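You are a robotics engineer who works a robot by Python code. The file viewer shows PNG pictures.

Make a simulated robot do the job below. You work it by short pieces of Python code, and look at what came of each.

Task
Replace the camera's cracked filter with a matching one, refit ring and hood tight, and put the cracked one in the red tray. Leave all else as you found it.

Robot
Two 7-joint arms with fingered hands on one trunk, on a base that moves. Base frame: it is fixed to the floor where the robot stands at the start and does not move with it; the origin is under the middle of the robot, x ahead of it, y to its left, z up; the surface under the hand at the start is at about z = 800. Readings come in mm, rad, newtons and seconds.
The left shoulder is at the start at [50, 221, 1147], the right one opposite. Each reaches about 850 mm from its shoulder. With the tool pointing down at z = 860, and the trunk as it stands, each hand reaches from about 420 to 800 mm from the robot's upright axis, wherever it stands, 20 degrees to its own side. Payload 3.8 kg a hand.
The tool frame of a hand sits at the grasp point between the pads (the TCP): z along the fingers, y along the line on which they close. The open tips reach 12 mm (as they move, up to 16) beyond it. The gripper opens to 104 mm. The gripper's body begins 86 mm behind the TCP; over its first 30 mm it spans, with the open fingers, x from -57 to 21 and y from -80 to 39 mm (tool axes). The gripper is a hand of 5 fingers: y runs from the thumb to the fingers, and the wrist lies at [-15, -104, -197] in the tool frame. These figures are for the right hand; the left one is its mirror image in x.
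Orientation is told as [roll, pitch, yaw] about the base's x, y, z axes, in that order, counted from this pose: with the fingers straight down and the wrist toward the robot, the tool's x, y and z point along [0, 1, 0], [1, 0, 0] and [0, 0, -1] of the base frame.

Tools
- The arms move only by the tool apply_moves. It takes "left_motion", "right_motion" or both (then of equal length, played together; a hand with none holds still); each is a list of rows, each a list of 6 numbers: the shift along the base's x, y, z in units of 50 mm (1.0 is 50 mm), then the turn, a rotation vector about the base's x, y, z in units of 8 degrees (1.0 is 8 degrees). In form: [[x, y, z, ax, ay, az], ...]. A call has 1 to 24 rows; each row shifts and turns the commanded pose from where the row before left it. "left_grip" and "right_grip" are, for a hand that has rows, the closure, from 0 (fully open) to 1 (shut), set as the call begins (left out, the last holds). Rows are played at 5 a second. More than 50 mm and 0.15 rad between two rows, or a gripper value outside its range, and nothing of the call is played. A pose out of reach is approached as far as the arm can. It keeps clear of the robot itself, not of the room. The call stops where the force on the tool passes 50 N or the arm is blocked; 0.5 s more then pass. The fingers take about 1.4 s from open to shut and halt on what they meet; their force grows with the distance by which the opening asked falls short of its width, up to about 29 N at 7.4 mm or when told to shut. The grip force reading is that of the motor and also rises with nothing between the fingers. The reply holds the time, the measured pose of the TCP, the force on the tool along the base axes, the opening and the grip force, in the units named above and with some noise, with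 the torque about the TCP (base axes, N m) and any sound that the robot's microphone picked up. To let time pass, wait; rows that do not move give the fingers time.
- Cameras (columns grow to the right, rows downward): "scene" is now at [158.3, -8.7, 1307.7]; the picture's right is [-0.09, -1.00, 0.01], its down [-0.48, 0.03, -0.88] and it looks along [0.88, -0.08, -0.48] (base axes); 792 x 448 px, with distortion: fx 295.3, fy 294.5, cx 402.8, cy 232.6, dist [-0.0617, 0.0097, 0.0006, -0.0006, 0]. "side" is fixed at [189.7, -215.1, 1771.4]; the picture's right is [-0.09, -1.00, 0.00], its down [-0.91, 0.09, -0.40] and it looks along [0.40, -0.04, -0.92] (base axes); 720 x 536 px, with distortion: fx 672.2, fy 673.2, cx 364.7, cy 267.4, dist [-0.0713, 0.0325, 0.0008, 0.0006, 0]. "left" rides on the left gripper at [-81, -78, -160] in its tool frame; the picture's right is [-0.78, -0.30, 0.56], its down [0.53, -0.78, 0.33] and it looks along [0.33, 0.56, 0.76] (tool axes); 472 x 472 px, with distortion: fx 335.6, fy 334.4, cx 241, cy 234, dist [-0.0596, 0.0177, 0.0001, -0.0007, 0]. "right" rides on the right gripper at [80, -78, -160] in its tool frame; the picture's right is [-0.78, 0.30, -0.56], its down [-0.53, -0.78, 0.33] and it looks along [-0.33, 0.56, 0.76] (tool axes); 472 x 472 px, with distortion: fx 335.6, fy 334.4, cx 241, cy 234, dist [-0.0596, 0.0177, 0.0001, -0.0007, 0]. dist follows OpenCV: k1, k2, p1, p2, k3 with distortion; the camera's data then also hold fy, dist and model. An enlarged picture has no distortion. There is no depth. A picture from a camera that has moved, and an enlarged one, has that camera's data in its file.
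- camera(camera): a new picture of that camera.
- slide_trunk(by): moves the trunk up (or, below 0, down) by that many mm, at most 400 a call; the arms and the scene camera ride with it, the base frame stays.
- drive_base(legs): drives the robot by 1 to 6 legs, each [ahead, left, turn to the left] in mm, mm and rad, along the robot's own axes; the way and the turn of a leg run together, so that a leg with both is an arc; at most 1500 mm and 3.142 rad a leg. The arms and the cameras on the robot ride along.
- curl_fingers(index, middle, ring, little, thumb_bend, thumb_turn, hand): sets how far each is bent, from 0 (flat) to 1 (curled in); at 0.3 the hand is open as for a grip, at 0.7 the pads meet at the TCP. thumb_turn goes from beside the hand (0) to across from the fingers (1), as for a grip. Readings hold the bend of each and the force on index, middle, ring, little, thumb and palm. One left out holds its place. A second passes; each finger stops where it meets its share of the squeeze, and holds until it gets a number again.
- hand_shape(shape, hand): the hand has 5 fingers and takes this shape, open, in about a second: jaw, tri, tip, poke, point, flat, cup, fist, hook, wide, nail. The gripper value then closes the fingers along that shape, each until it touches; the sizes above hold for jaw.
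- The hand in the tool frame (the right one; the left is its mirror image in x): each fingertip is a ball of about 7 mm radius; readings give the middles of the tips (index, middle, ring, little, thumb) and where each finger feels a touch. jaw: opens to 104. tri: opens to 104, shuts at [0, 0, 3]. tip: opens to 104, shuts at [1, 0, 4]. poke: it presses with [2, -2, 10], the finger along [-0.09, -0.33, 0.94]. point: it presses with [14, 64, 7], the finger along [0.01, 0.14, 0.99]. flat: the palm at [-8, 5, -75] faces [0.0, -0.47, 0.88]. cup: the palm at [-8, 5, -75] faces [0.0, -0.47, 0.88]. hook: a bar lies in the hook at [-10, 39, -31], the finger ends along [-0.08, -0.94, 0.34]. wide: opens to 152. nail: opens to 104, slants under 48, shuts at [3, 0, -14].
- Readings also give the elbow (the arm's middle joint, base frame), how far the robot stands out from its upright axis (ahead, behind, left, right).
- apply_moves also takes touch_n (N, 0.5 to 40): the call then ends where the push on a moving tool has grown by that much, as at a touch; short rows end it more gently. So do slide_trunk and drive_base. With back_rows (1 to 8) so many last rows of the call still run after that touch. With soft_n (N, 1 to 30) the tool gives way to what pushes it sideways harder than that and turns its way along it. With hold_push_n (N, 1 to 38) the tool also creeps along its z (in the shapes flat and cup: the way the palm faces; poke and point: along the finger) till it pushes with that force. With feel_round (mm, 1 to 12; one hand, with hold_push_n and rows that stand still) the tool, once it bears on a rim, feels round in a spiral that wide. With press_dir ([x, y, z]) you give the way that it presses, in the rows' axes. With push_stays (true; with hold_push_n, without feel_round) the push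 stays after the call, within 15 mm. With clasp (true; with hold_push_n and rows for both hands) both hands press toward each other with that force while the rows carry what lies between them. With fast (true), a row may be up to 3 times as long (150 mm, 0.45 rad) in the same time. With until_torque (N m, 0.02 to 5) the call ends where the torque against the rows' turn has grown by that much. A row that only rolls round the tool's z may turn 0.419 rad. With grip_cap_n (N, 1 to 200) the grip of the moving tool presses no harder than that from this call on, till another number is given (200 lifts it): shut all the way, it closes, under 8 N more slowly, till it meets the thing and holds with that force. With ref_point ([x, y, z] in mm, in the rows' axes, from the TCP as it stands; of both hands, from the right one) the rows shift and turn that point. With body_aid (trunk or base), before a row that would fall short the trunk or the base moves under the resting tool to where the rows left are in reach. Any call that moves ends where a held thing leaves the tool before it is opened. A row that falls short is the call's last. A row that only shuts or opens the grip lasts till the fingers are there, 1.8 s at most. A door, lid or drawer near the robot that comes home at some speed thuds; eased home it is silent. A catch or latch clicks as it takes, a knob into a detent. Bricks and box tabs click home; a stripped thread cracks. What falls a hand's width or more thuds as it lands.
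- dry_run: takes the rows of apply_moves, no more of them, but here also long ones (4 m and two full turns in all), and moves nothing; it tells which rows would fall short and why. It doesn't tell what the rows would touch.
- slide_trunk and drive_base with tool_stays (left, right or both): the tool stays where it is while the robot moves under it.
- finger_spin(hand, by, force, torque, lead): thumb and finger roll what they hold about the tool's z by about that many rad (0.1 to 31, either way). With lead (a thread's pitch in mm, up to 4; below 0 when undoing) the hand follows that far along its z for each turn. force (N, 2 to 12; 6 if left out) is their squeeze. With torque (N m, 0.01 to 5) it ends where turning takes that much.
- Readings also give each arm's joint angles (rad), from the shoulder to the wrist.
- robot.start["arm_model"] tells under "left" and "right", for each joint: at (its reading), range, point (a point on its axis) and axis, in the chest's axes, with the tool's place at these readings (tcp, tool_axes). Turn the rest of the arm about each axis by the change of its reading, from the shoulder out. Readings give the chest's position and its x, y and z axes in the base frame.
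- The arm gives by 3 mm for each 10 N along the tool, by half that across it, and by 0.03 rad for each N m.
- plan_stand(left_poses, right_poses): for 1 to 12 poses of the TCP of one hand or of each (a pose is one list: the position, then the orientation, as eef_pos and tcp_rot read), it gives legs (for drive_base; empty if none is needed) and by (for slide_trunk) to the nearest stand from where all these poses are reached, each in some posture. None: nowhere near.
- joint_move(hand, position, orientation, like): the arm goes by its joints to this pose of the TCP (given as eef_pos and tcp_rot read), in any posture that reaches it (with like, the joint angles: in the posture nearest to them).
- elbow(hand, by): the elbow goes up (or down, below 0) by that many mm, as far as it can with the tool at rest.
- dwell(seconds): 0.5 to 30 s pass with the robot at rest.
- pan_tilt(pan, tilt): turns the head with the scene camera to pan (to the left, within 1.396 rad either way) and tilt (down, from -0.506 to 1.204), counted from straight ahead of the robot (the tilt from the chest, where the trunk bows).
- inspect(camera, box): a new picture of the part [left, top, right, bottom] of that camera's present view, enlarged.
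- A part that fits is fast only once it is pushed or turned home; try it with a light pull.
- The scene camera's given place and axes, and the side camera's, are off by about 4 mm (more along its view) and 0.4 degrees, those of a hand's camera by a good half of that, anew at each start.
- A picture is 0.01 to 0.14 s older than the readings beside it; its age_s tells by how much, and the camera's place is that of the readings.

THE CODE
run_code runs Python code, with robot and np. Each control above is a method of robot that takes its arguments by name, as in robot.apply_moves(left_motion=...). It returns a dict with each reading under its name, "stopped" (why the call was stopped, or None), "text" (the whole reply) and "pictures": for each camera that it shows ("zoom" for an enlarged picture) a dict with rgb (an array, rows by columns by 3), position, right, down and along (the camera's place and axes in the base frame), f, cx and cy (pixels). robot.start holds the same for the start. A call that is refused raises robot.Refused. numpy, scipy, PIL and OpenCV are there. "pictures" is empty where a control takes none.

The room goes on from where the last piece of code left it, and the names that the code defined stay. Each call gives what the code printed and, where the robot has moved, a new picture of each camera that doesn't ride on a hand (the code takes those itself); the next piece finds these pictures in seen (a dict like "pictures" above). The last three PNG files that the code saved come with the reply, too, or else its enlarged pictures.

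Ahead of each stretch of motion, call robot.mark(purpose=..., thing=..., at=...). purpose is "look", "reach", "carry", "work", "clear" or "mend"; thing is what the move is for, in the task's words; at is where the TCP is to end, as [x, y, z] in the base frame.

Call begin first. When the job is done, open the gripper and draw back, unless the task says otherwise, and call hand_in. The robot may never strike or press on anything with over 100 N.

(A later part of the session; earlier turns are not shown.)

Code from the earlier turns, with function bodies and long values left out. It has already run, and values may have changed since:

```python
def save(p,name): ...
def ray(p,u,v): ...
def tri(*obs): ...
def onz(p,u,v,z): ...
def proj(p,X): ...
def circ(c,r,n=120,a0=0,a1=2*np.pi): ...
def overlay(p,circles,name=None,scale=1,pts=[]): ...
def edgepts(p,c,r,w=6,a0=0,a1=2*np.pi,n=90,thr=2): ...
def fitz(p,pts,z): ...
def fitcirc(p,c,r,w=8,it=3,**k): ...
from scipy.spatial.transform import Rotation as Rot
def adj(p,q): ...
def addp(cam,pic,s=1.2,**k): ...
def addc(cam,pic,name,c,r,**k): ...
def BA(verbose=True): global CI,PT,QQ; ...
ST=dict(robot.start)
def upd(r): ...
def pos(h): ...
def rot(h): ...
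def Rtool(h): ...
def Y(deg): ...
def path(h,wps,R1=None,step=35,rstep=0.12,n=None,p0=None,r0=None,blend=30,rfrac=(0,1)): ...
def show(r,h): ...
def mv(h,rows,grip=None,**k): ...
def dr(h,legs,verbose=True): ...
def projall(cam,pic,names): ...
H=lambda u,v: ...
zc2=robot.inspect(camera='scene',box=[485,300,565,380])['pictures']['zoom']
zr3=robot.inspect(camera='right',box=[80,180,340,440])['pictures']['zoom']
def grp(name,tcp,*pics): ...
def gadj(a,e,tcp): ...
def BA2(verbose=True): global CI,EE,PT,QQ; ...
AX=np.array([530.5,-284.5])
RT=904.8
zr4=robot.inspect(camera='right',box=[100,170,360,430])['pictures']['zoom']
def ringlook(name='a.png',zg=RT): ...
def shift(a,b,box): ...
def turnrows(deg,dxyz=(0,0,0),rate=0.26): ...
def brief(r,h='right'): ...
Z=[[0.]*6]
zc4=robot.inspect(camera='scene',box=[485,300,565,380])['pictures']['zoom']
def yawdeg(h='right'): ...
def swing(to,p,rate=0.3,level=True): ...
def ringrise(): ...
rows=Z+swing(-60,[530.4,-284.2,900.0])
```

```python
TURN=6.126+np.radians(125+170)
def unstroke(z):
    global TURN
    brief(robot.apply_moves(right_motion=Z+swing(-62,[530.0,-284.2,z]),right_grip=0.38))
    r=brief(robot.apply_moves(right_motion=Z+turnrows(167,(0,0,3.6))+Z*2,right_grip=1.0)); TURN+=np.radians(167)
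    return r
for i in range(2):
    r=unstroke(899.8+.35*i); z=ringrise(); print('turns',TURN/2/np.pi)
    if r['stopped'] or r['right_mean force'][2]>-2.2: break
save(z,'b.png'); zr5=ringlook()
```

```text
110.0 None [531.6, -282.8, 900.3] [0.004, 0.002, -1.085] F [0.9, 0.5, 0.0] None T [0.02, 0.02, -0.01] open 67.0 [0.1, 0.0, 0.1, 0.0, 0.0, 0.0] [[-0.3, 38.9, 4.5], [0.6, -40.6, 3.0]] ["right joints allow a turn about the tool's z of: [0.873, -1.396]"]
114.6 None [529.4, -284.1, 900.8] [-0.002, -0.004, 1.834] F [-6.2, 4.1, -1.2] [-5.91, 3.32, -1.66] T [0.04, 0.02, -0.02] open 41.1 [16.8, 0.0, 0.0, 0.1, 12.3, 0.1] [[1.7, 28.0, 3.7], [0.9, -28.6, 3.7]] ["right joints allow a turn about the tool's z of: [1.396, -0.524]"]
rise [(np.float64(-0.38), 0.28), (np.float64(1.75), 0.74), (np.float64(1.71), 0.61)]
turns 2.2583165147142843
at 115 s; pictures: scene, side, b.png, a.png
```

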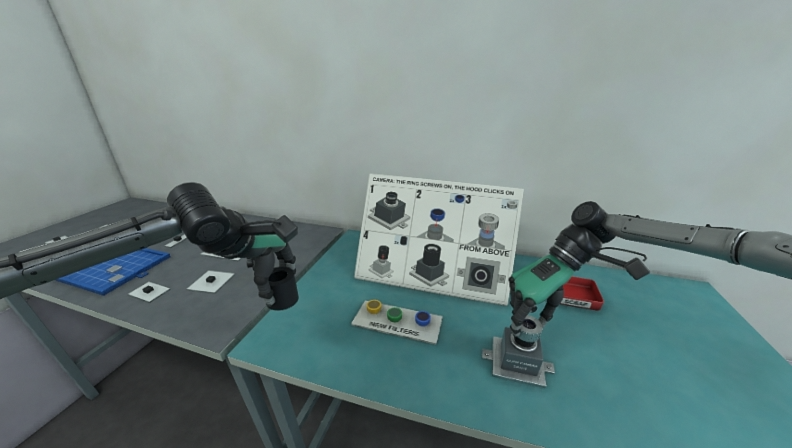

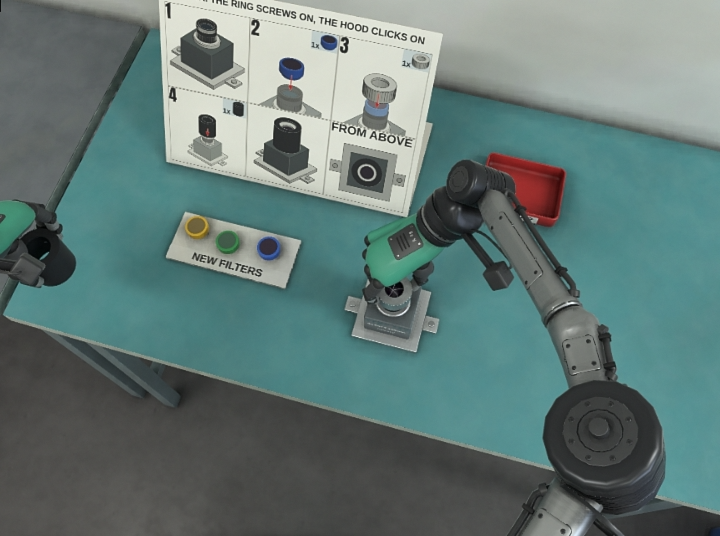

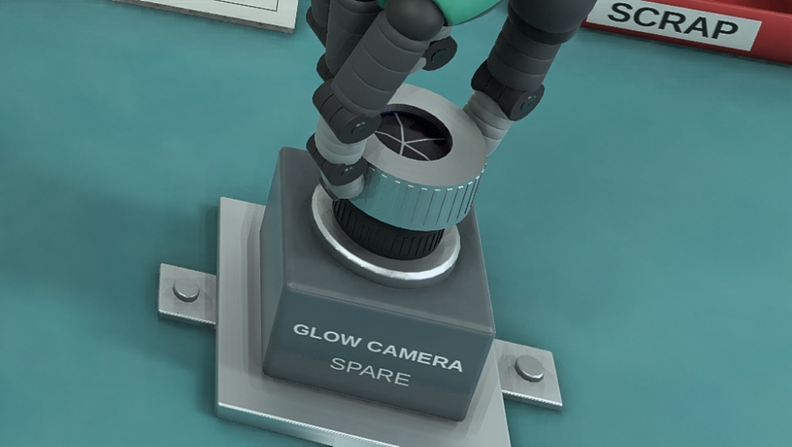

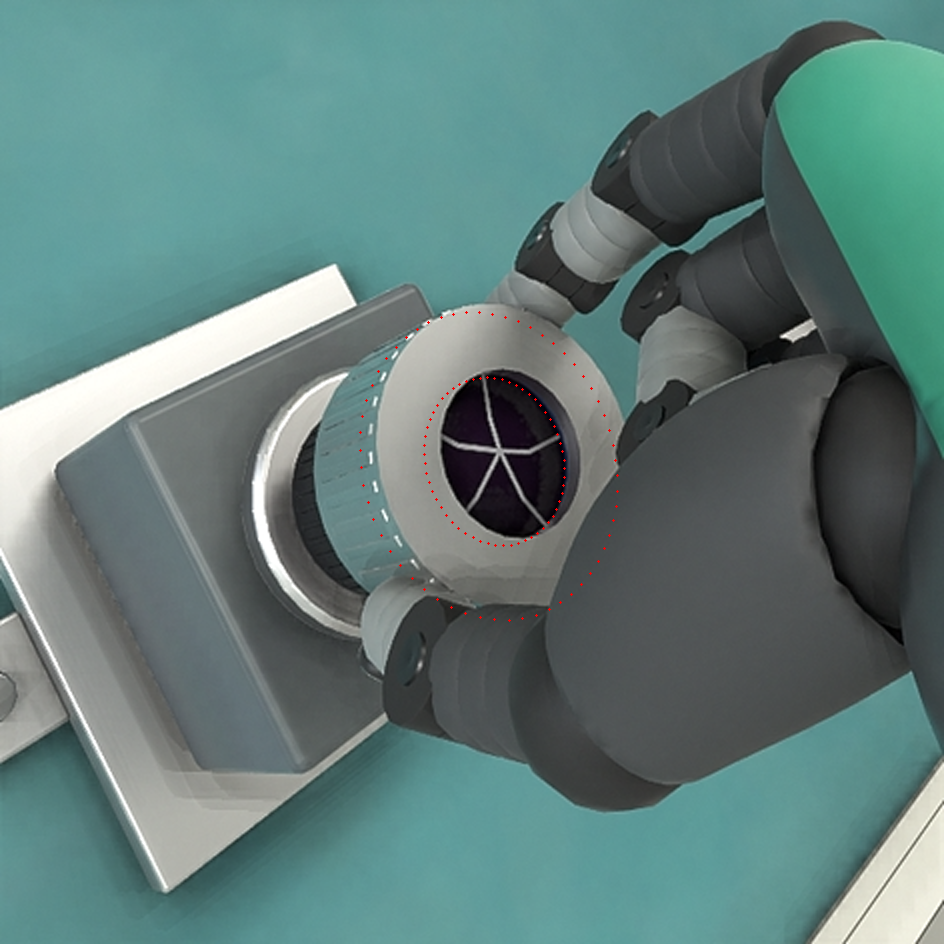

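```python
def swingrel(to,d,rate=0.3):
    return swing(to,pos('right')+np.array(d),rate)
brief(robot.apply_moves(right_motion=Z+swingrel(-65,[-1.6,-0.4,-3.4]),right_grip=0.38))
r=brief(robot.apply_moves(right_motion=Z+turnrows(165,(0,0,5))+Z*2,right_grip=1.0)); TURN+=np.radians(165)
z=ringrise(); print('turns',TURN/2/np.pi); save(z,'b.png')
```

```text
121.2 None [530.5, -285.0, 899.2] [0.006, 0.004, -1.132] F [-0.5, 0.5, -0.7] None T [0.01, 0.0, -0.01] open 67.0 [0.0, 0.1, 0.0, 0.0, 0.0, 0.1] [[0.1, 40.6, 4.5], [0.2, -40.9, 2.7]] ["right joints allow a turn about the tool's z of: [0.873, -1.396]"]
126.0 None [528.7, -284.7, 901.5] [0.002, 0.003, 1.743] F [-0.8, 2.5, -7.3] [-1.21, 2.49, -6.75] T [0.05, -0.03, -0.01] open 40.4 [16.1, 0.0, 0.0, 0.1, 13.1, 0.0] [[-0.3, 28.2, 3.8], [-1.0, -29.8, 2.4]] ["right joints allow a turn about the tool's z of: [1.222, -0.524]"]
rise [(np.float64(1.99), 0.48), (np.float64(2.18), 0.78), (np.float64(2.13), 0.64)]
turns 2.7166498480476173
at 126 s; pictures: scene, side, b.png
```

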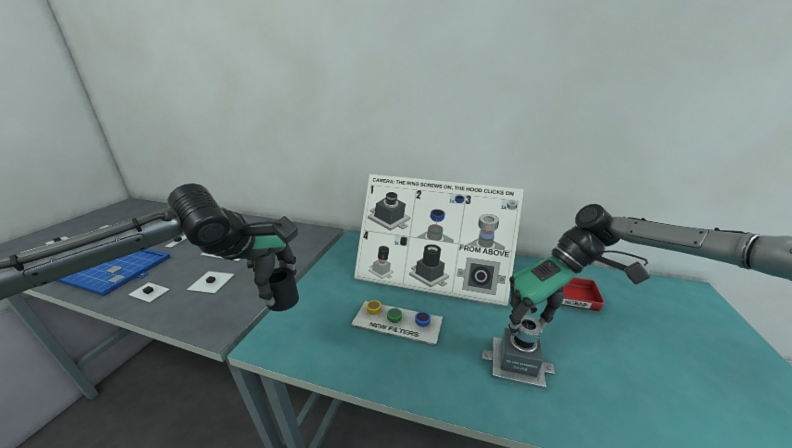

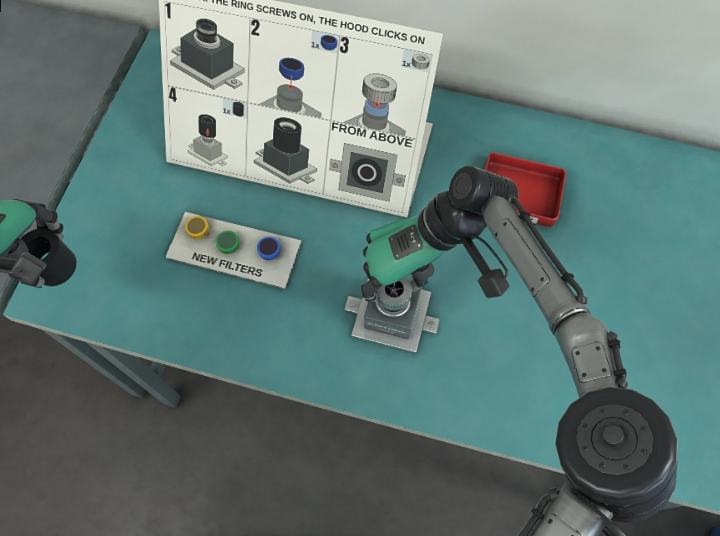

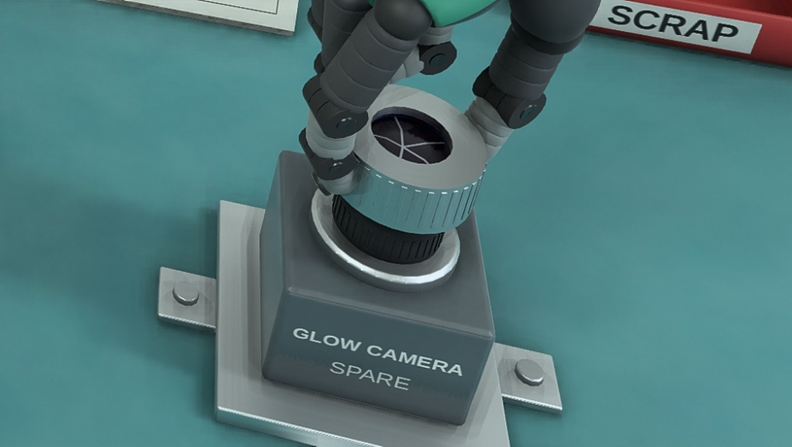

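```python
for i in range(4):
    brief(robot.apply_moves(right_motion=Z+swingrel(-65,[0,0.15 if i==0 else 0,-4.6]),right_grip=0.38))
    r=brief(robot.apply_moves(right_motion=Z+turnrows(165,(0,0,5))+Z*2,right_grip=1.0)); TURN+=np.radians(165)
    z=ringrise(); print('turns',TURN/2/np.pi, ST['chest position'],ST['left_eef_pos'],ST['left_finger forces'])
    if r['stopped'] or r['right_mean force'][2]>-3 or np.hypot(*r['right_mean force'][:2])>6: break
save(z,'b.png'); zr5=ringlook()
```

```text
131.4 None [530.9, -285.2, 900.5] [0.003, -0.003, -1.136] F [-1.1, 0.6, -0.5] None T [0.01, -0.02, -0.01] open 65.3 [0.1, 0.0, 0.1, 0.0, 0.1, 0.1] [[0.4, 38.6, 3.9], [-0.4, -41.5, 3.8]] ["right joints allow a turn about the tool's z of: [0.698, -1.396]"]
135.7 None [530.4, -283.3, 901.8] [0.001, 0.0, 1.744] F [0.3, 1.4, -7.2] [0.05, 0.78, -6.58] T [0.03, -0.04, -0.04] open 40.4 [14.5, 0.1, 0.0, 0.0, 13.4, 0.0] [[-0.1, 28.5, 3.4], [0.5, -29.0, 3.2]] ["right joints allow a turn about the tool's z of: [1.396, -0.524]"]
rise [(np.float64(2.27), 0.5), (np.float64(2.23), 0.74), (np.float64(2.27), 0.64)]
turns 3.1749831813809504 [9.9, -0.5, 1157.7] [593.4, 178.1, 969.0] [15.4, 12.9, 0.1, 0.0, 26.8, 0.0]
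141.2 None [527.9, -283.1, 900.0] [0.003, 0.001, -1.134] F [-0.2, -0.1, 0.2] None T [0.03, 0.0, -0.03] open 65.1 [0.0, 0.0, 0.0, 0.0, 0.0, 0.0] [[0.3, 38.9, 4.4], [0.1, -41.7, 3.1]] ["right joints allow a turn about the tool's z of: [0.698, -1.396]"]
145.8 None [529.9, -283.4, 901.5] [0.001, -0.006, 1.755] F [0.4, -4.4, -3.3] [0.73, -4.16, -3.42] T [-0.07, -0.04, -0.02] open 39.3 [11.4, 0.0, 0.0, 0.1, 15.1, 0.1] [[0.3, 27.4, 4.8], [-0.3, -28.7, 2.8]] ["right joints allow a turn about the tool's z of: [1.222, -0.524]"]
rise [(np.float64(1.9), 0.53), (np.float64(1.94), 0.72), (np.float64(1.9), 0.62)]
turns 3.6333165147142834 [10.1, -1.0, 1159.1] [595.2, 178.7, 970.2] [15.0, 14.1, 0.1, 0.1, 27.7, 0.0]
150.8 None [529.7, -282.8, 898.7] [-0.001, 0.005, -1.143] F [0.2, -0.4, 0.1] None T [0.03, 0.0, 0.04] open 67.4 [0.0, 0.0, 0.0, 0.0, 0.1, 0.0] [[0.1, 39.2, 4.1], [0.6, -40.8, 3.4]] ["right joints allow a turn about the tool's z of: [0.698, -1.396]"]
155.6 None [530.0, -284.0, 904.9] [-0.004, 0.002, 1.743] F [-0.1, 0.6, -0.1] [-0.07, -0.22, -0.7] T [0.0, -0.02, 0.02] open 41.2 [13.7, 0.0, 0.1, 0.0, 13.7, 0.0] [[0.2, 27.9, 4.6], [0.3, -29.3, 2.5]] ["right joints allow a turn about the tool's z of: [1.222, -0.524]"]
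rise [(np.float64(5.88), 0.51), (np.float64(5.92), 0.64), (np.float64(5.92), 0.61)]
turns 4.0916498480476164 [9.7, -0.8, 1159.5] [594.6, 178.7, 969.4] [15.1, 14.4, 0.0, 0.1, 27.4, 0.0]
at 156 s; pictures: scene, side, b.png, a.png
```

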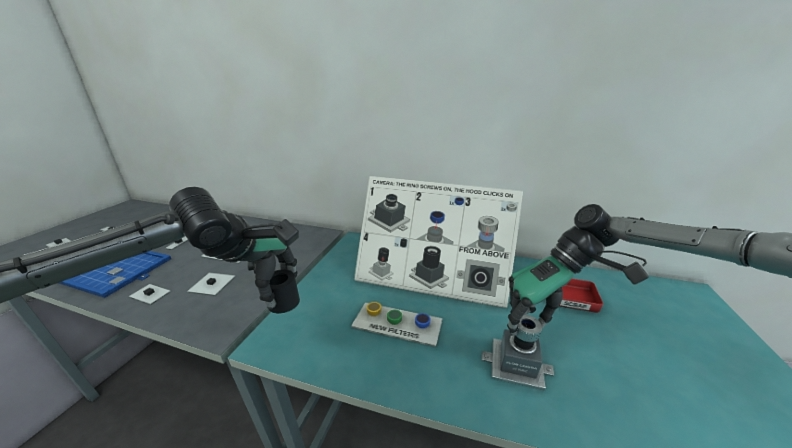

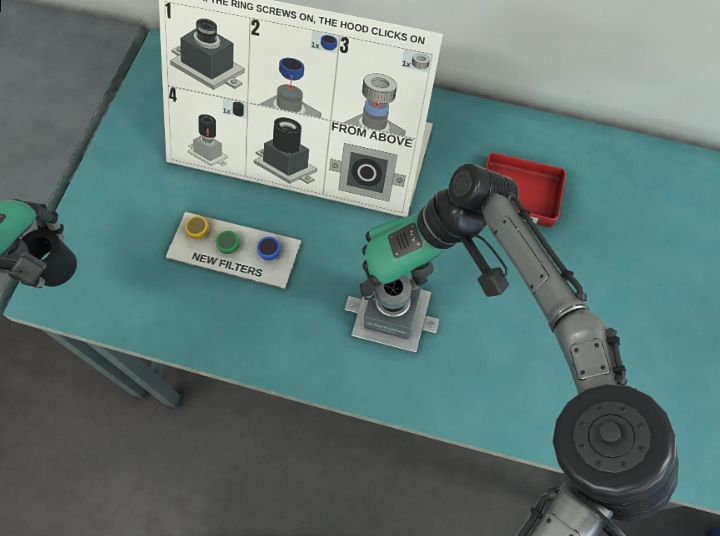

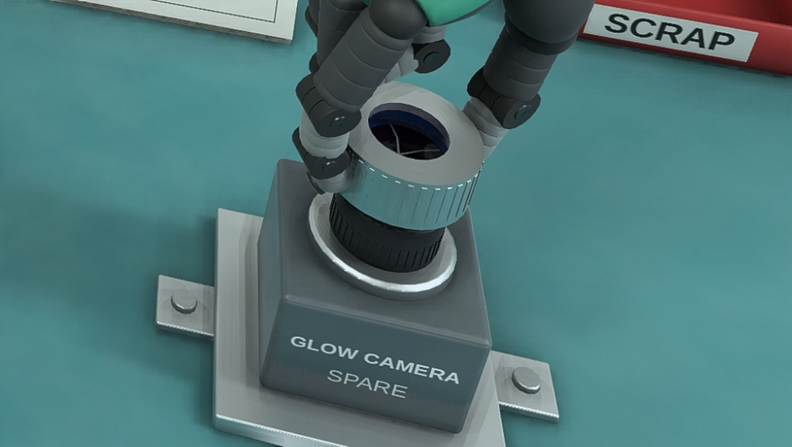

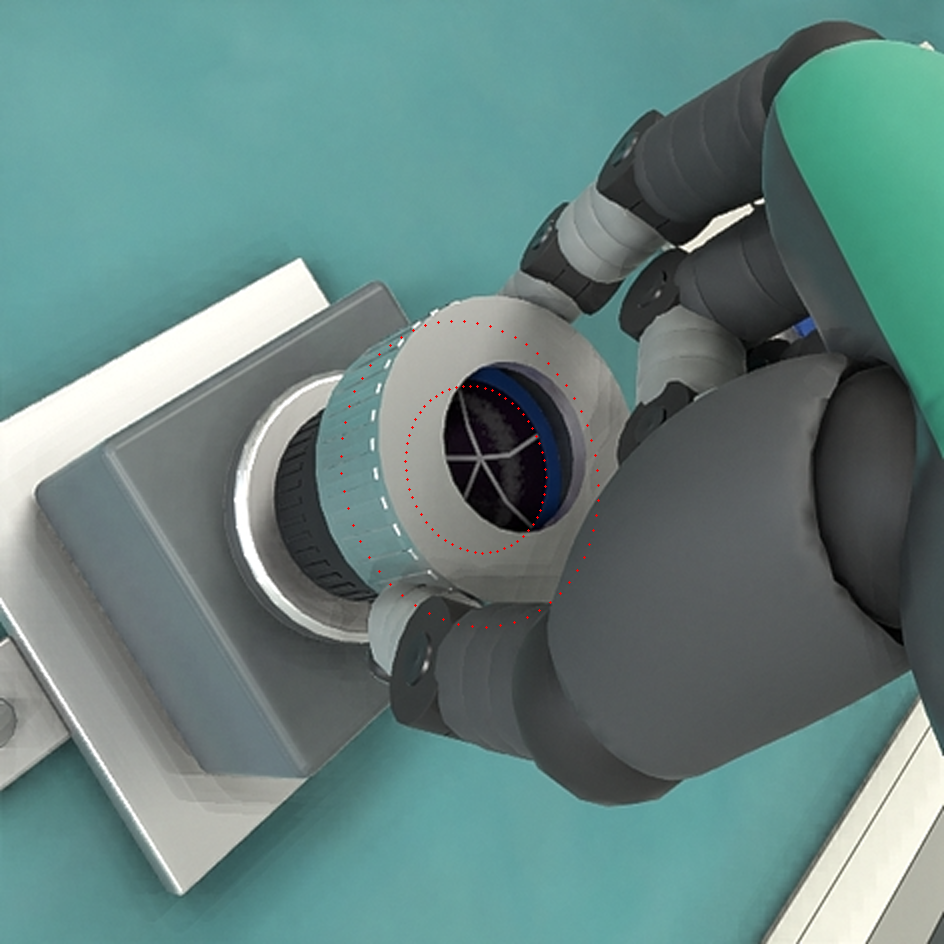

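```python
RINGOFF=pos('right'); zr_ringheld=zr5
robot.mark(purpose='carry',thing='ring',at=[520,-430,817])
r=brief(robot.apply_moves(right_motion=[[0,0,.08,0,0,0],[0,0,.12,0,0,0],[0,0,.16,0,0,0],[0,0,.2,0,0,0]]))
print(ST['robot x, y, heading'],ST['chest position'],ST['chest axes'])
z=robot.inspect(camera='scene',box=[480,295,570,385])['pictures']['zoom']; save(z,'a.png'); zr6=ringlook('b.png')
```

```text
156.8 None [528.2, -284.3, 932.7] [-0.004, 0.003, 1.741] F [-0.2, 0.6, -0.9] None T [-0.02, 0.02, 0.03] open 41.2 [13.7, 0.1, 0.0, 0.0, 13.7, 0.1] [[0.2, 27.9, 4.6], [0.3, -29.3, 2.5]] ["right joints allow a turn about the tool's z of: [1.222, -0.698]"]
[-0.8, -0.9, -0.004] [9.6, -0.7, 1159.5] [[0.9911, 0.0, -0.1333], [0.0, 1.0, 0.0], [0.1333, 0.0, 0.9911]]
at 157 s; pictures: scene, side, a.png, b.png
```

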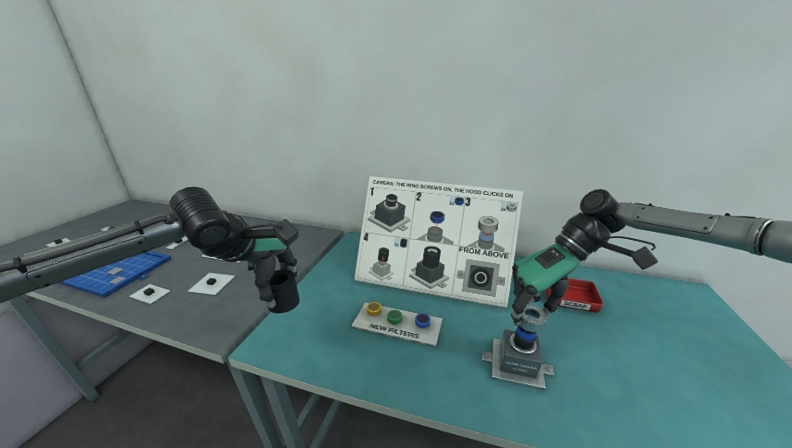

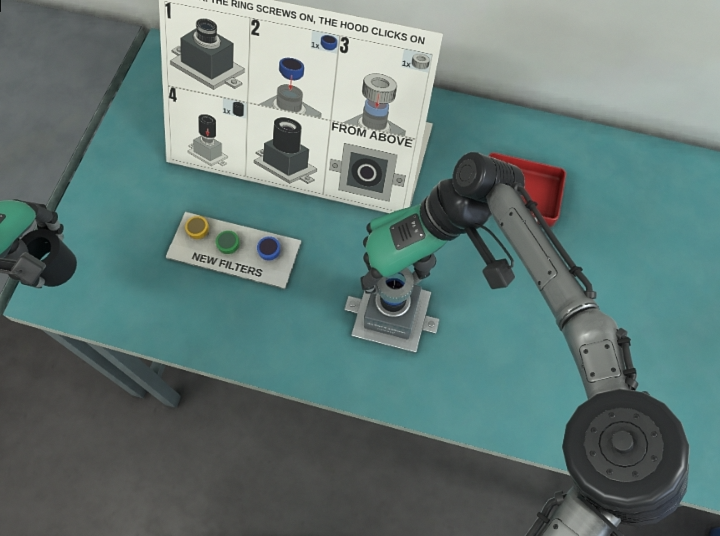

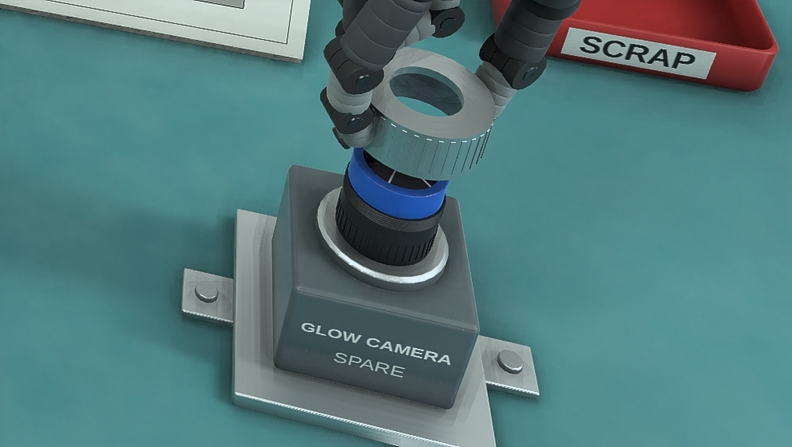

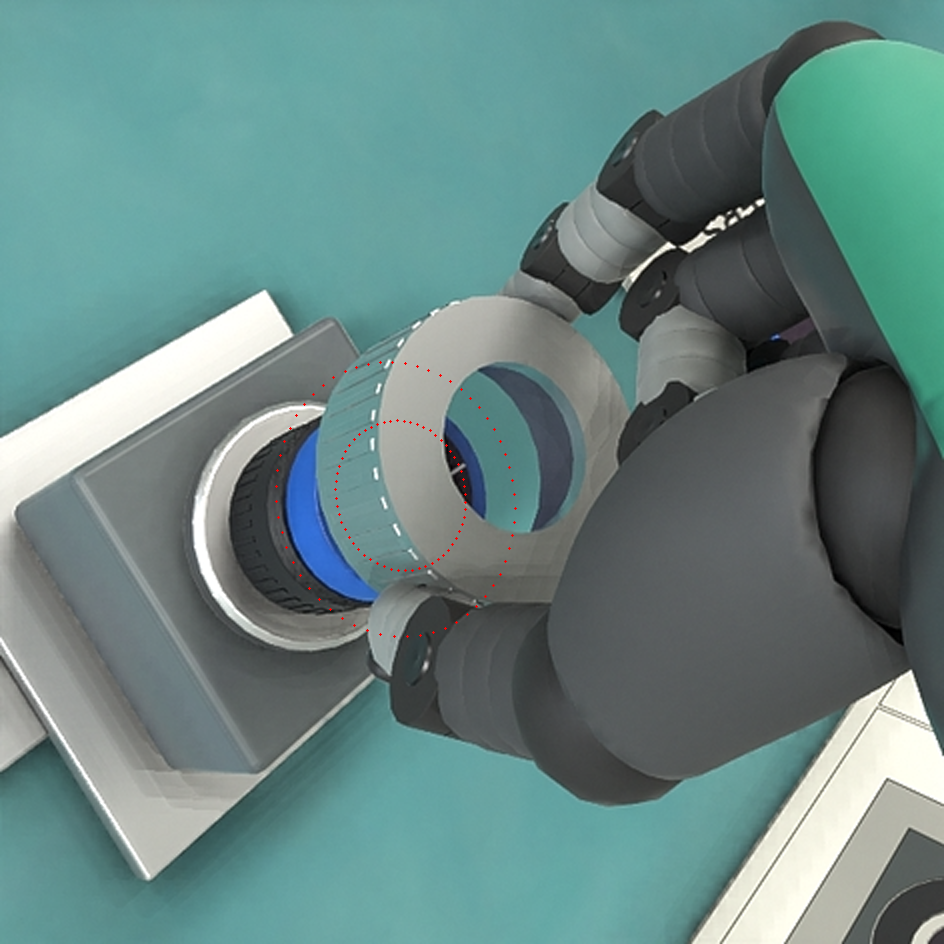

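```python
rows=path('right',[[520,-425,935],[520,-425,824]],Y(10),blend=55,rstep=0.135,step=30)
print(len(rows),robot.dry_run(right_motion=rows)['text'].split('\n')[0])
r=brief(robot.apply_moves(right_motion=rows))
r=brief(robot.apply_moves(right_motion=[[0,0,-.05,0,0,0]]*6,touch_n=2.5))
zr7=robot.inspect(camera='right',box=[100,170,360,430])['pictures']['zoom']; save(zr7,'a.png')
zs3=robot.inspect(camera='side',box=[345,255,445,345])['pictures']['zoom']
zc5=robot.inspect(camera='scene',box=[485,300,565,380])['pictures']['zoom']
overlay(adj(zs3,QQ['side']),[([*AX,901.5],18),([*AX,887.5],18)],'b.png'); overlay(adj(zc5,QQ['scene']),[([*AX,901.5],18),([*AX,887.5],18)],'c.png');
```

```text
14 every row is in reach
160.0 None [523.5, -422.8, 824.8] [0.005, 0.001, 0.174] F [0.2, 0.0, -0.5] None T [-0.01, 0.0, 0.01] open 41.1 [14.1, 0.0, 0.0, 0.0, 14.0, 0.0] [[0.2, 27.9, 4.6], [-0.7, -27.7, 2.7]] ["right joints allow a turn about the tool's z of: [0.0, 0.0]"]
161.9 stopped in row 6 (right hand): the force on the tool changed by as much as was asked; the commanded pose now lies on the row's line, as far along as the tool got [522.8, -424.1, 812.2] [0.005, 0.001, 0.176] F [0.2, 0.6, -0.2] None T [0.04, 0.01, -0.04] open 41.2 [15.0, 0.1, 0.0, 0.1, 14.4, 0.0] [[0.2, 27.9, 4.6], [-0.7, -27.7, 2.7]] ["right joints allow a turn about the tool's z of: [0.0, 0.0]", "stopped in row 6 (right hand): the force on the tool changed by as much as was asked; the commanded pose now lies on the row's line, as far along as the tool got"]
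at 162 s; pictures: scene, side, a.png, b.png, c.png
```

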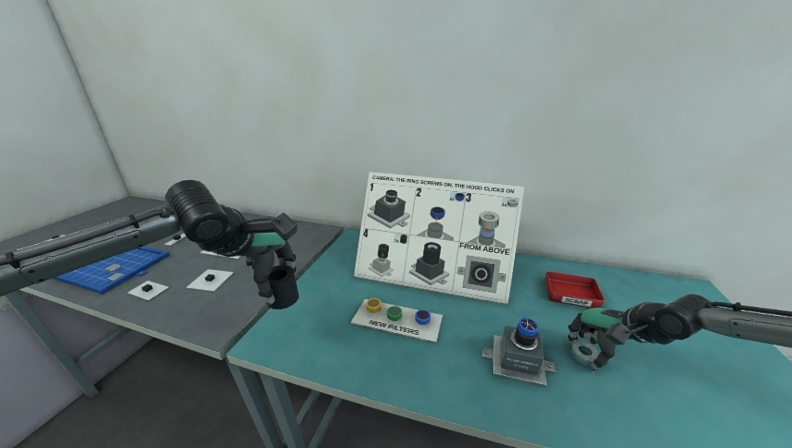

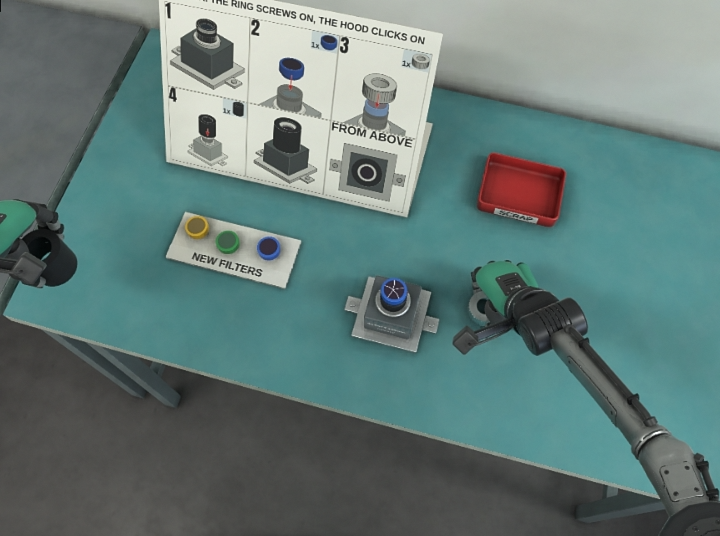

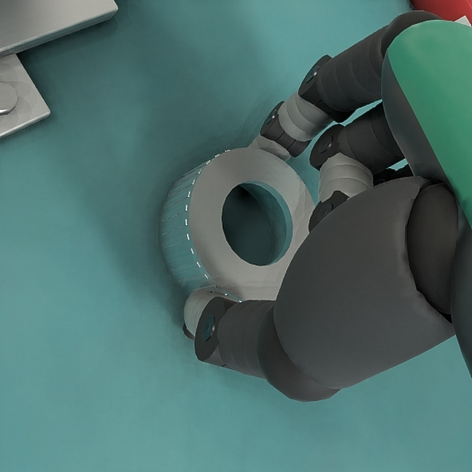

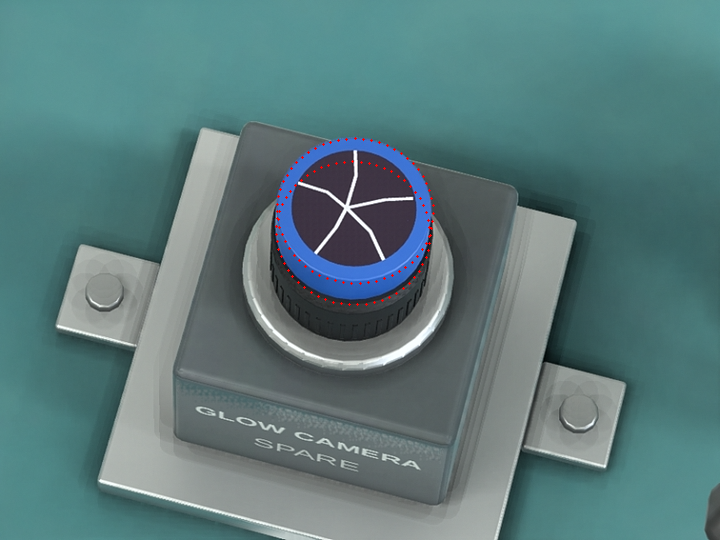

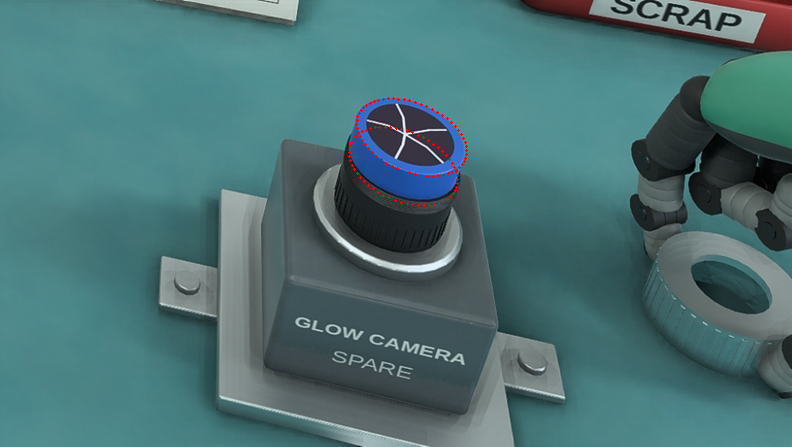

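```python
def fitr(a,c,r,zs_,w=8,**k):
    # circle of known radius: find its height from its apparent size
    out=[]
    c2,r2,e,n=fitcirc(a,c,r,w=w,**k); pts=edgepts(a,c2,r2,w=3,**k)
    for z in zs_:
        q,e=fitz(a,pts,z); out.append([*q[:2],z,q[2]])
    out=np.array(out); f=(r-out[0,3])/(out[1,3]-out[0,3]); return (out[0]+f*(out[1]-out[0])).round(2),round(e,2),len(pts)
a=adj(zr7,QQ['right']); p=pos('right')
print('ring hole in hand',fitr(a,p+[0,0,5],13.35,(810,820)),p)
a=adj(zr4,QQ['right']); print('ring hole on camera',fitr(a,[*AX,RT],13.35,(900,910)))
a=adj(zr3,QQ['right']); print('ring hole on camera',fitr(a,[*AX,RT],13.35,(900,910)))
for cam,pp in (('side',zs3),('scene',zc5)):
    a=adj(pp,QQ[cam]); print(cam,fitcirc(a,[*AX,901.5],14.4,w=4),fitcirc(a,[*AX,901.5],17.6,w=3))
a=adj(zs3,QQ['side'])
for z in (887,888,889,890,891): print(z,fitcirc(a,[*AX,z],17.6,w=3,it=1,a0=np.pi*.65,a1=np.pi*1.35))
```

```text
ring hole in hand (array([ 530.6 , -429.21,  808.43,   13.35]), np.float64(0.21), 81) [ 522.8 -424.1  812.2]
ring hole on camera (array([ 530.46, -283.62,  903.72,   13.35]), np.float64(0.08), 90)
ring hole on camera (array([ 530.07, -284.93,  904.4 ,   13.35]), np.float64(0.08), 90)
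side (array([ 531.19, -284.22,  901.5 ]), np.float64(14.42), np.float64(0.05), 90) (array([ 530.98, -284.22,  901.5 ]), np.float64(17.82), np.float64(0.06), 84)
scene (array([ 531.42, -284.42,  901.5 ]), np.float64(14.43), np.float64(0.08), 87) (array([ 530.92, -284.14,  901.5 ]), np.float64(17.92), np.float64(0.1), 89)
887 (array([ 529.72, -284.52,  887.  ]), np.float64(16.8), np.float64(0.06), 40)
888 (array([ 531.6 , -284.34,  888.  ]), np.float64(17.92), np.float64(0.03), 35)
889 (array([ 531.35, -284.25,  889.  ]), np.float64(17.99), np.float64(0.03), 89)
890 (array([ 531.  , -284.15,  890.  ]), np.float64(17.99), np.float64(0.04), 90)
891 (array([ 530.5 , -284.11,  891.  ]), np.float64(17.88), np.float64(0.03), 76)
at 162 s; pictures: none, as the robot has not moved
```

```python
RINGP=pos('right')
robot.mark(purpose='clear',thing='ring',at=[523,-424,860])
brief(robot.apply_moves(right_motion=Z,right_grip=0.38))
robot.mark(purpose='reach',thing='cracked filter',at=[*AX,900.5])
rows=path('right',[[523,-424,940],[530.2,-284,940],[530.2,-284,916]],Y(0),blend=45,step=32,rfrac=(.15,1))
print(len(rows),robot.dry_run(right_motion=rows)['text'].split('\n')[0])
r=brief(robot.apply_moves(right_motion=rows))
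zr8=robot.inspect(camera='right',box=[100,170,360,430])['pictures']['zoom']
a=adj(zr8,QQ['right']); overlay(a,[([*AX,901],14.4),([*AX,901],18)],'a.png',2)
print(fitr(a,[*AX,901],14.4,(895,905),w=8),pos('right'))
```

```text
163.5 None [522.4, -424.2, 811.8] [0.005, 0.001, 0.176] F [0.7, 0.1, -0.8] [0.04, 0.01, 0.39] T [-0.05, 0.0, -0.01] open 68.0 [0.0, 0.0, 0.0, 0.0, 0.1, 0.0] [[0.1, 40.9, 3.5], [-0.3, -40.0, 2.6]] ["right joints allow a turn about the tool's z of: [0.0, 0.0]"]
10 every row is in reach
166.1 None [529.9, -285.9, 917.1] [-0.005, 0.008, -0.005] F [-0.7, -0.5, -1.0] None T [0.03, -0.03, -0.01] open 65.2 [0.0, 0.0, 0.0, 0.0, 0.0, 0.0] [[0.5, 39.4, 4.1], [-0.3, -40.0, 2.6]] ["right joints allow a turn about the tool's z of: [2.094, -2.443]"]
(array([ 530.35, -283.74,  901.26,   14.4 ]), np.float64(0.07), 90) [ 529.9 -285.9  917.1]
at 166 s; pictures: scene, side, a.png
```

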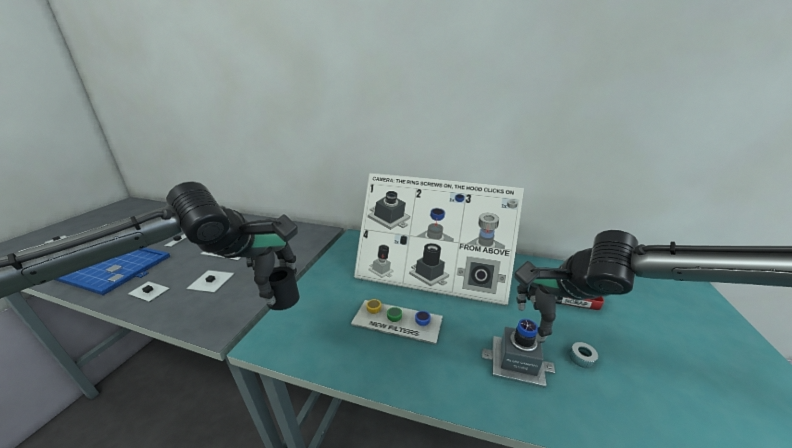

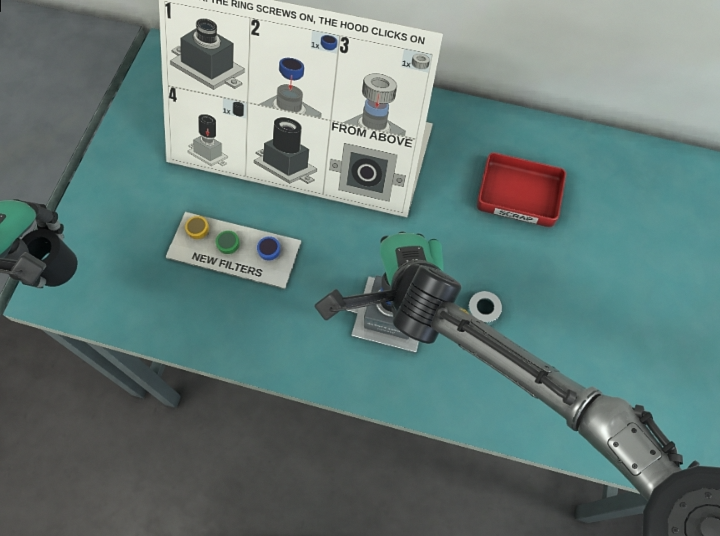

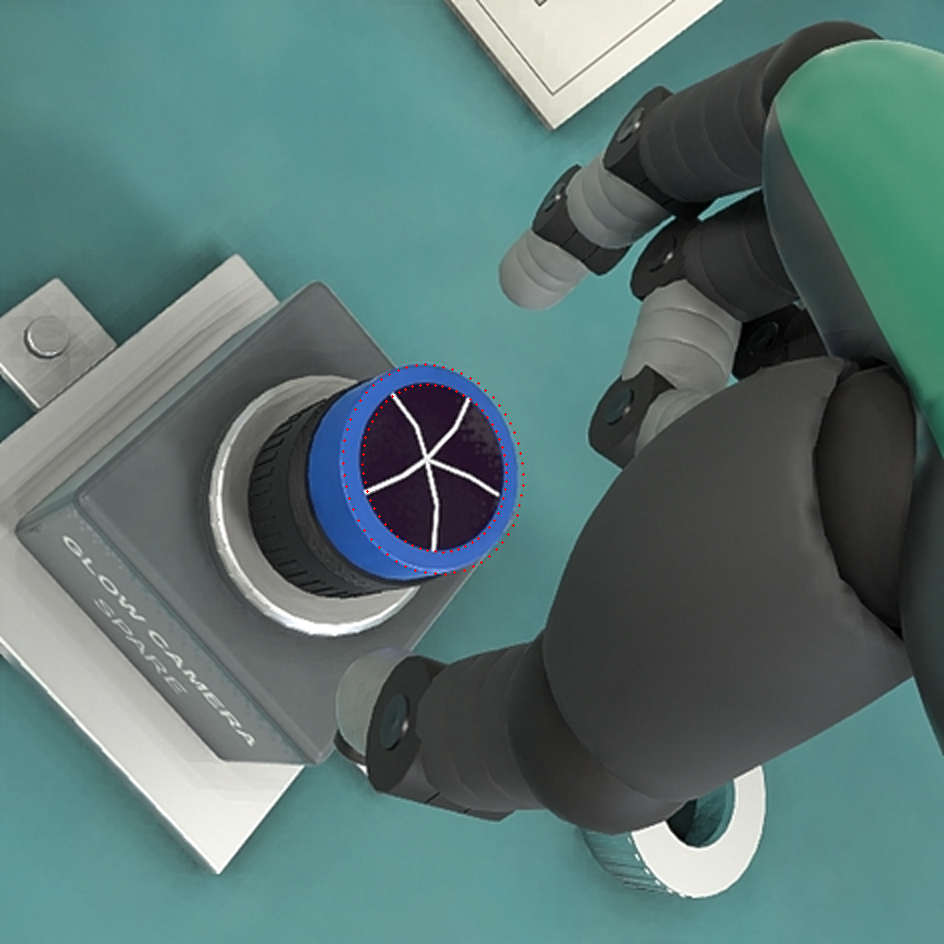

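```python
r=brief(robot.apply_moves(right_motion=path('right',[[530.8,-284,900.3]],Y(0),n=3),right_grip=0.5))
zr9=robot.inspect(camera='right',box=[100,170,360,430])['pictures']['zoom']
a=adj(zr9,QQ['right']); f=fitr(a,[*AX,901],14.4,(895,905),w=8); print(f,f[0][:3]-pos('right'))
r=brief(robot.apply_moves(right_motion=Z,right_grip=1.0,grip_cap_n=9))
zr10=robot.inspect(camera='right',box=[100,170,360,430])['pictures']['zoom']
a=adj(zr10,QQ['right']); f=fitr(a,[*AX,901],14.4,(895,905),w=8); print(f,f[0][:3]-pos('right'),ST['right_touch'])
overlay(a,[(f[0][:3],14.4)],'a.png',2); FILP=pos('right')
```

```text
167.5 None [529.7, -283.8, 899.2] [0.004, -0.002, 0.004] F [0.4, 0.0, -0.5] None T [0.01, 0.0, 0.03] open 50.5 [0.0, 0.0, 0.1, 0.0, 0.0, 0.0] [[-0.8, 31.7, 3.8], [-0.5, -33.1, 3.3]] ["right joints allow a turn about the tool's z of: [1.92, -0.349]"]
(array([ 531.9 , -285.49,  902.15,   14.4 ]), np.float64(0.07), 90) [ 2.2  -1.69  2.95]
169.3 None [529.6, -283.8, 899.1] [0.004, -0.002, 0.004] F [0.8, 0.0, 0.5] [0.18, 0.2, 0.15] T [0.0, 0.02, 0.0] open 31.4 [7.5, 0.1, 0.0, 0.1, 7.3, 0.0] [[0.3, 22.8, 3.9], [-0.1, -22.7, 2.8]] ["right joints allow a turn about the tool's z of: [1.92, -0.349]"]
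(array([ 531.73, -285.52,  902.52,   14.4 ]), np.float64(0.08), 90) [ 2.13 -1.72  3.42] [[-0.7, 18.5, 3.7], None, None, None, [0.7, -18.8, 2.5]]
at 169 s; pictures: scene, side, a.png
```

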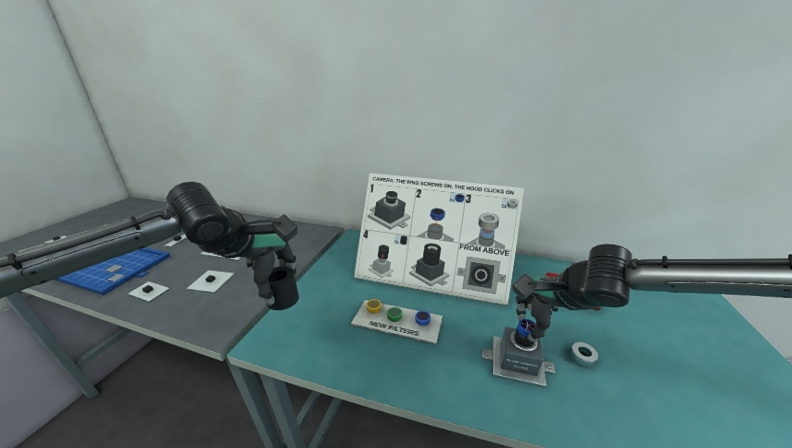

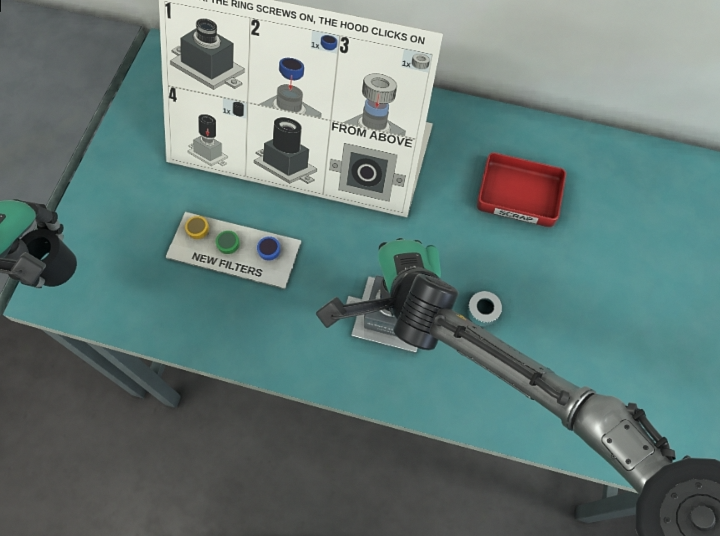

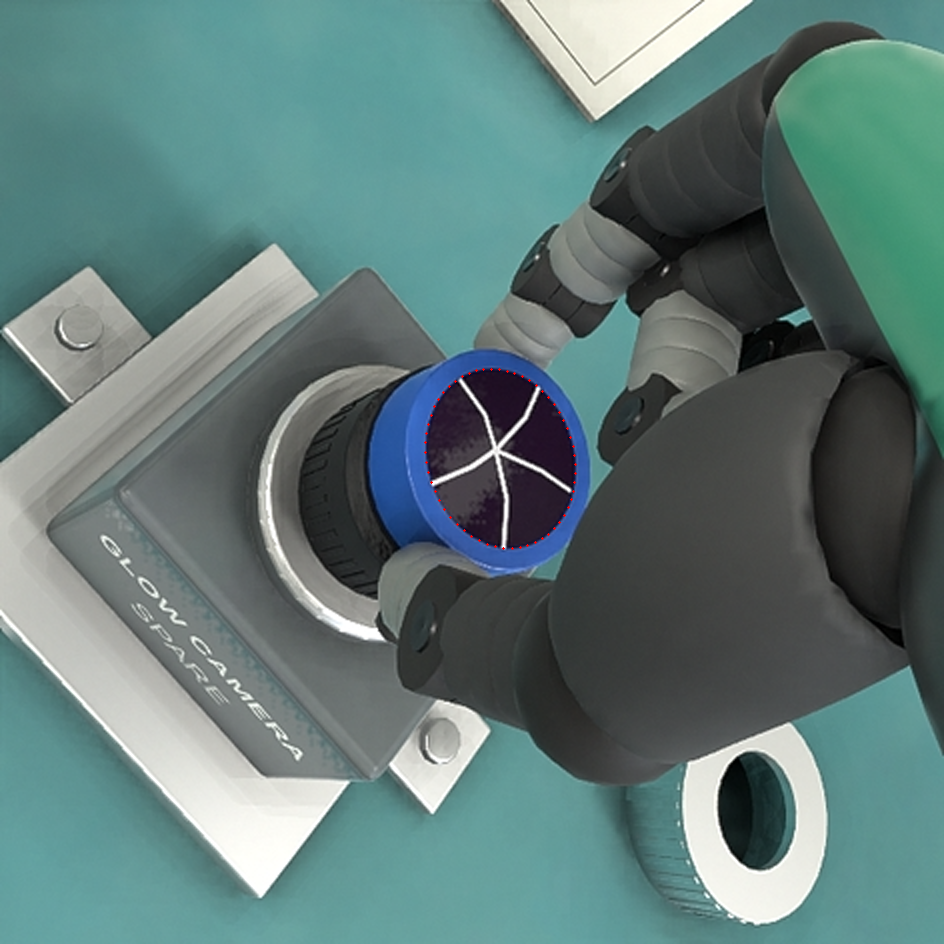

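```python
zst=robot.inspect(camera='side',box=[465,140,580,235])['pictures']['zoom']; save(zst,'a.png')
zct=robot.inspect(camera='scene',box=[530,255,620,320])['pictures']['zoom']; save(zct,'b.png')
for nm,pp in (('zr10',zr10),): print(Rtool('right').T@(pp['position']-pos('right')))
for yt,pt,tgt in ((-20,0,[722,-520]),(-40,0,[716,-500]),(-40,-5,[716,-500]),(-40,-8,[716,-500]),(-25,-5,[728,-500]),(-25,-8,[728,-500])):
    Rt=Y(-22)*Rot.from_euler('y',pt,degrees=True)*Y(yt+22)
    print(yt,pt,dr('right',[([[530,-284,930],[*tgt,870]],Rt,6),([[*tgt,814]],None,2)]))
```

```text
[  80.54773438  -76.4608307  -159.83233044]
-20 0 right hand would fall short: row 5, 6, 7, 8 (row 5: joint 1, 2 at its end (1 is at the shoulder); short by 11.0 mm and 0.017 rad; the last pose is in reach with the trunk moved by -150.0 mm; with body_aid the robot looks for a place from which the rows are in reach)
-40 0 right hand would fall short: row 6, 7, 8 (row 6: joint 1, 2 at its end (1 is at the shoulder); short by 29.0 mm and 0.07 rad; the last pose is in reach with the trunk moved by -150.0 mm; with body_aid the robot looks for a place from which the rows are in reach)
-40 -5 right hand would fall short: row 6, 7, 8 (row 6: joint 1, 2 at its end (1 is at the shoulder); short by 17.0 mm and 0.035 rad; another posture of the arm reaches the last pose; with body_aid the robot looks for a place from which the rows are in reach)
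-40 -8 right hand would fall short: row 6, 7, 8 (row 6: joint 1, 2 at its end (1 is at the shoulder); short by 10.0 mm and 0.017 rad; another posture of the arm reaches the last pose; with body_aid the robot looks for a place from which the rows are in reach)
-25 -5 right hand would fall short: row 6, 7, 8 (row 6: joint 1, 2 at its end (1 is at the shoulder); short by 25.0 mm and 0.035 rad; the last pose is in reach with the trunk moved by -100.0 mm; with body_aid the robot looks for a place from which the rows are in reach)
-25 -8 right hand would fall short: row 6, 7, 8 (row 6: joint 1, 2 at its end (1 is at the shoulder); short by 17.0 mm and 0.017 rad; another posture of the arm reaches the last pose; with body_aid the robot looks for a place from which the rows are in reach)
at 169 s; pictures: scene, side, a.png, b.png
```

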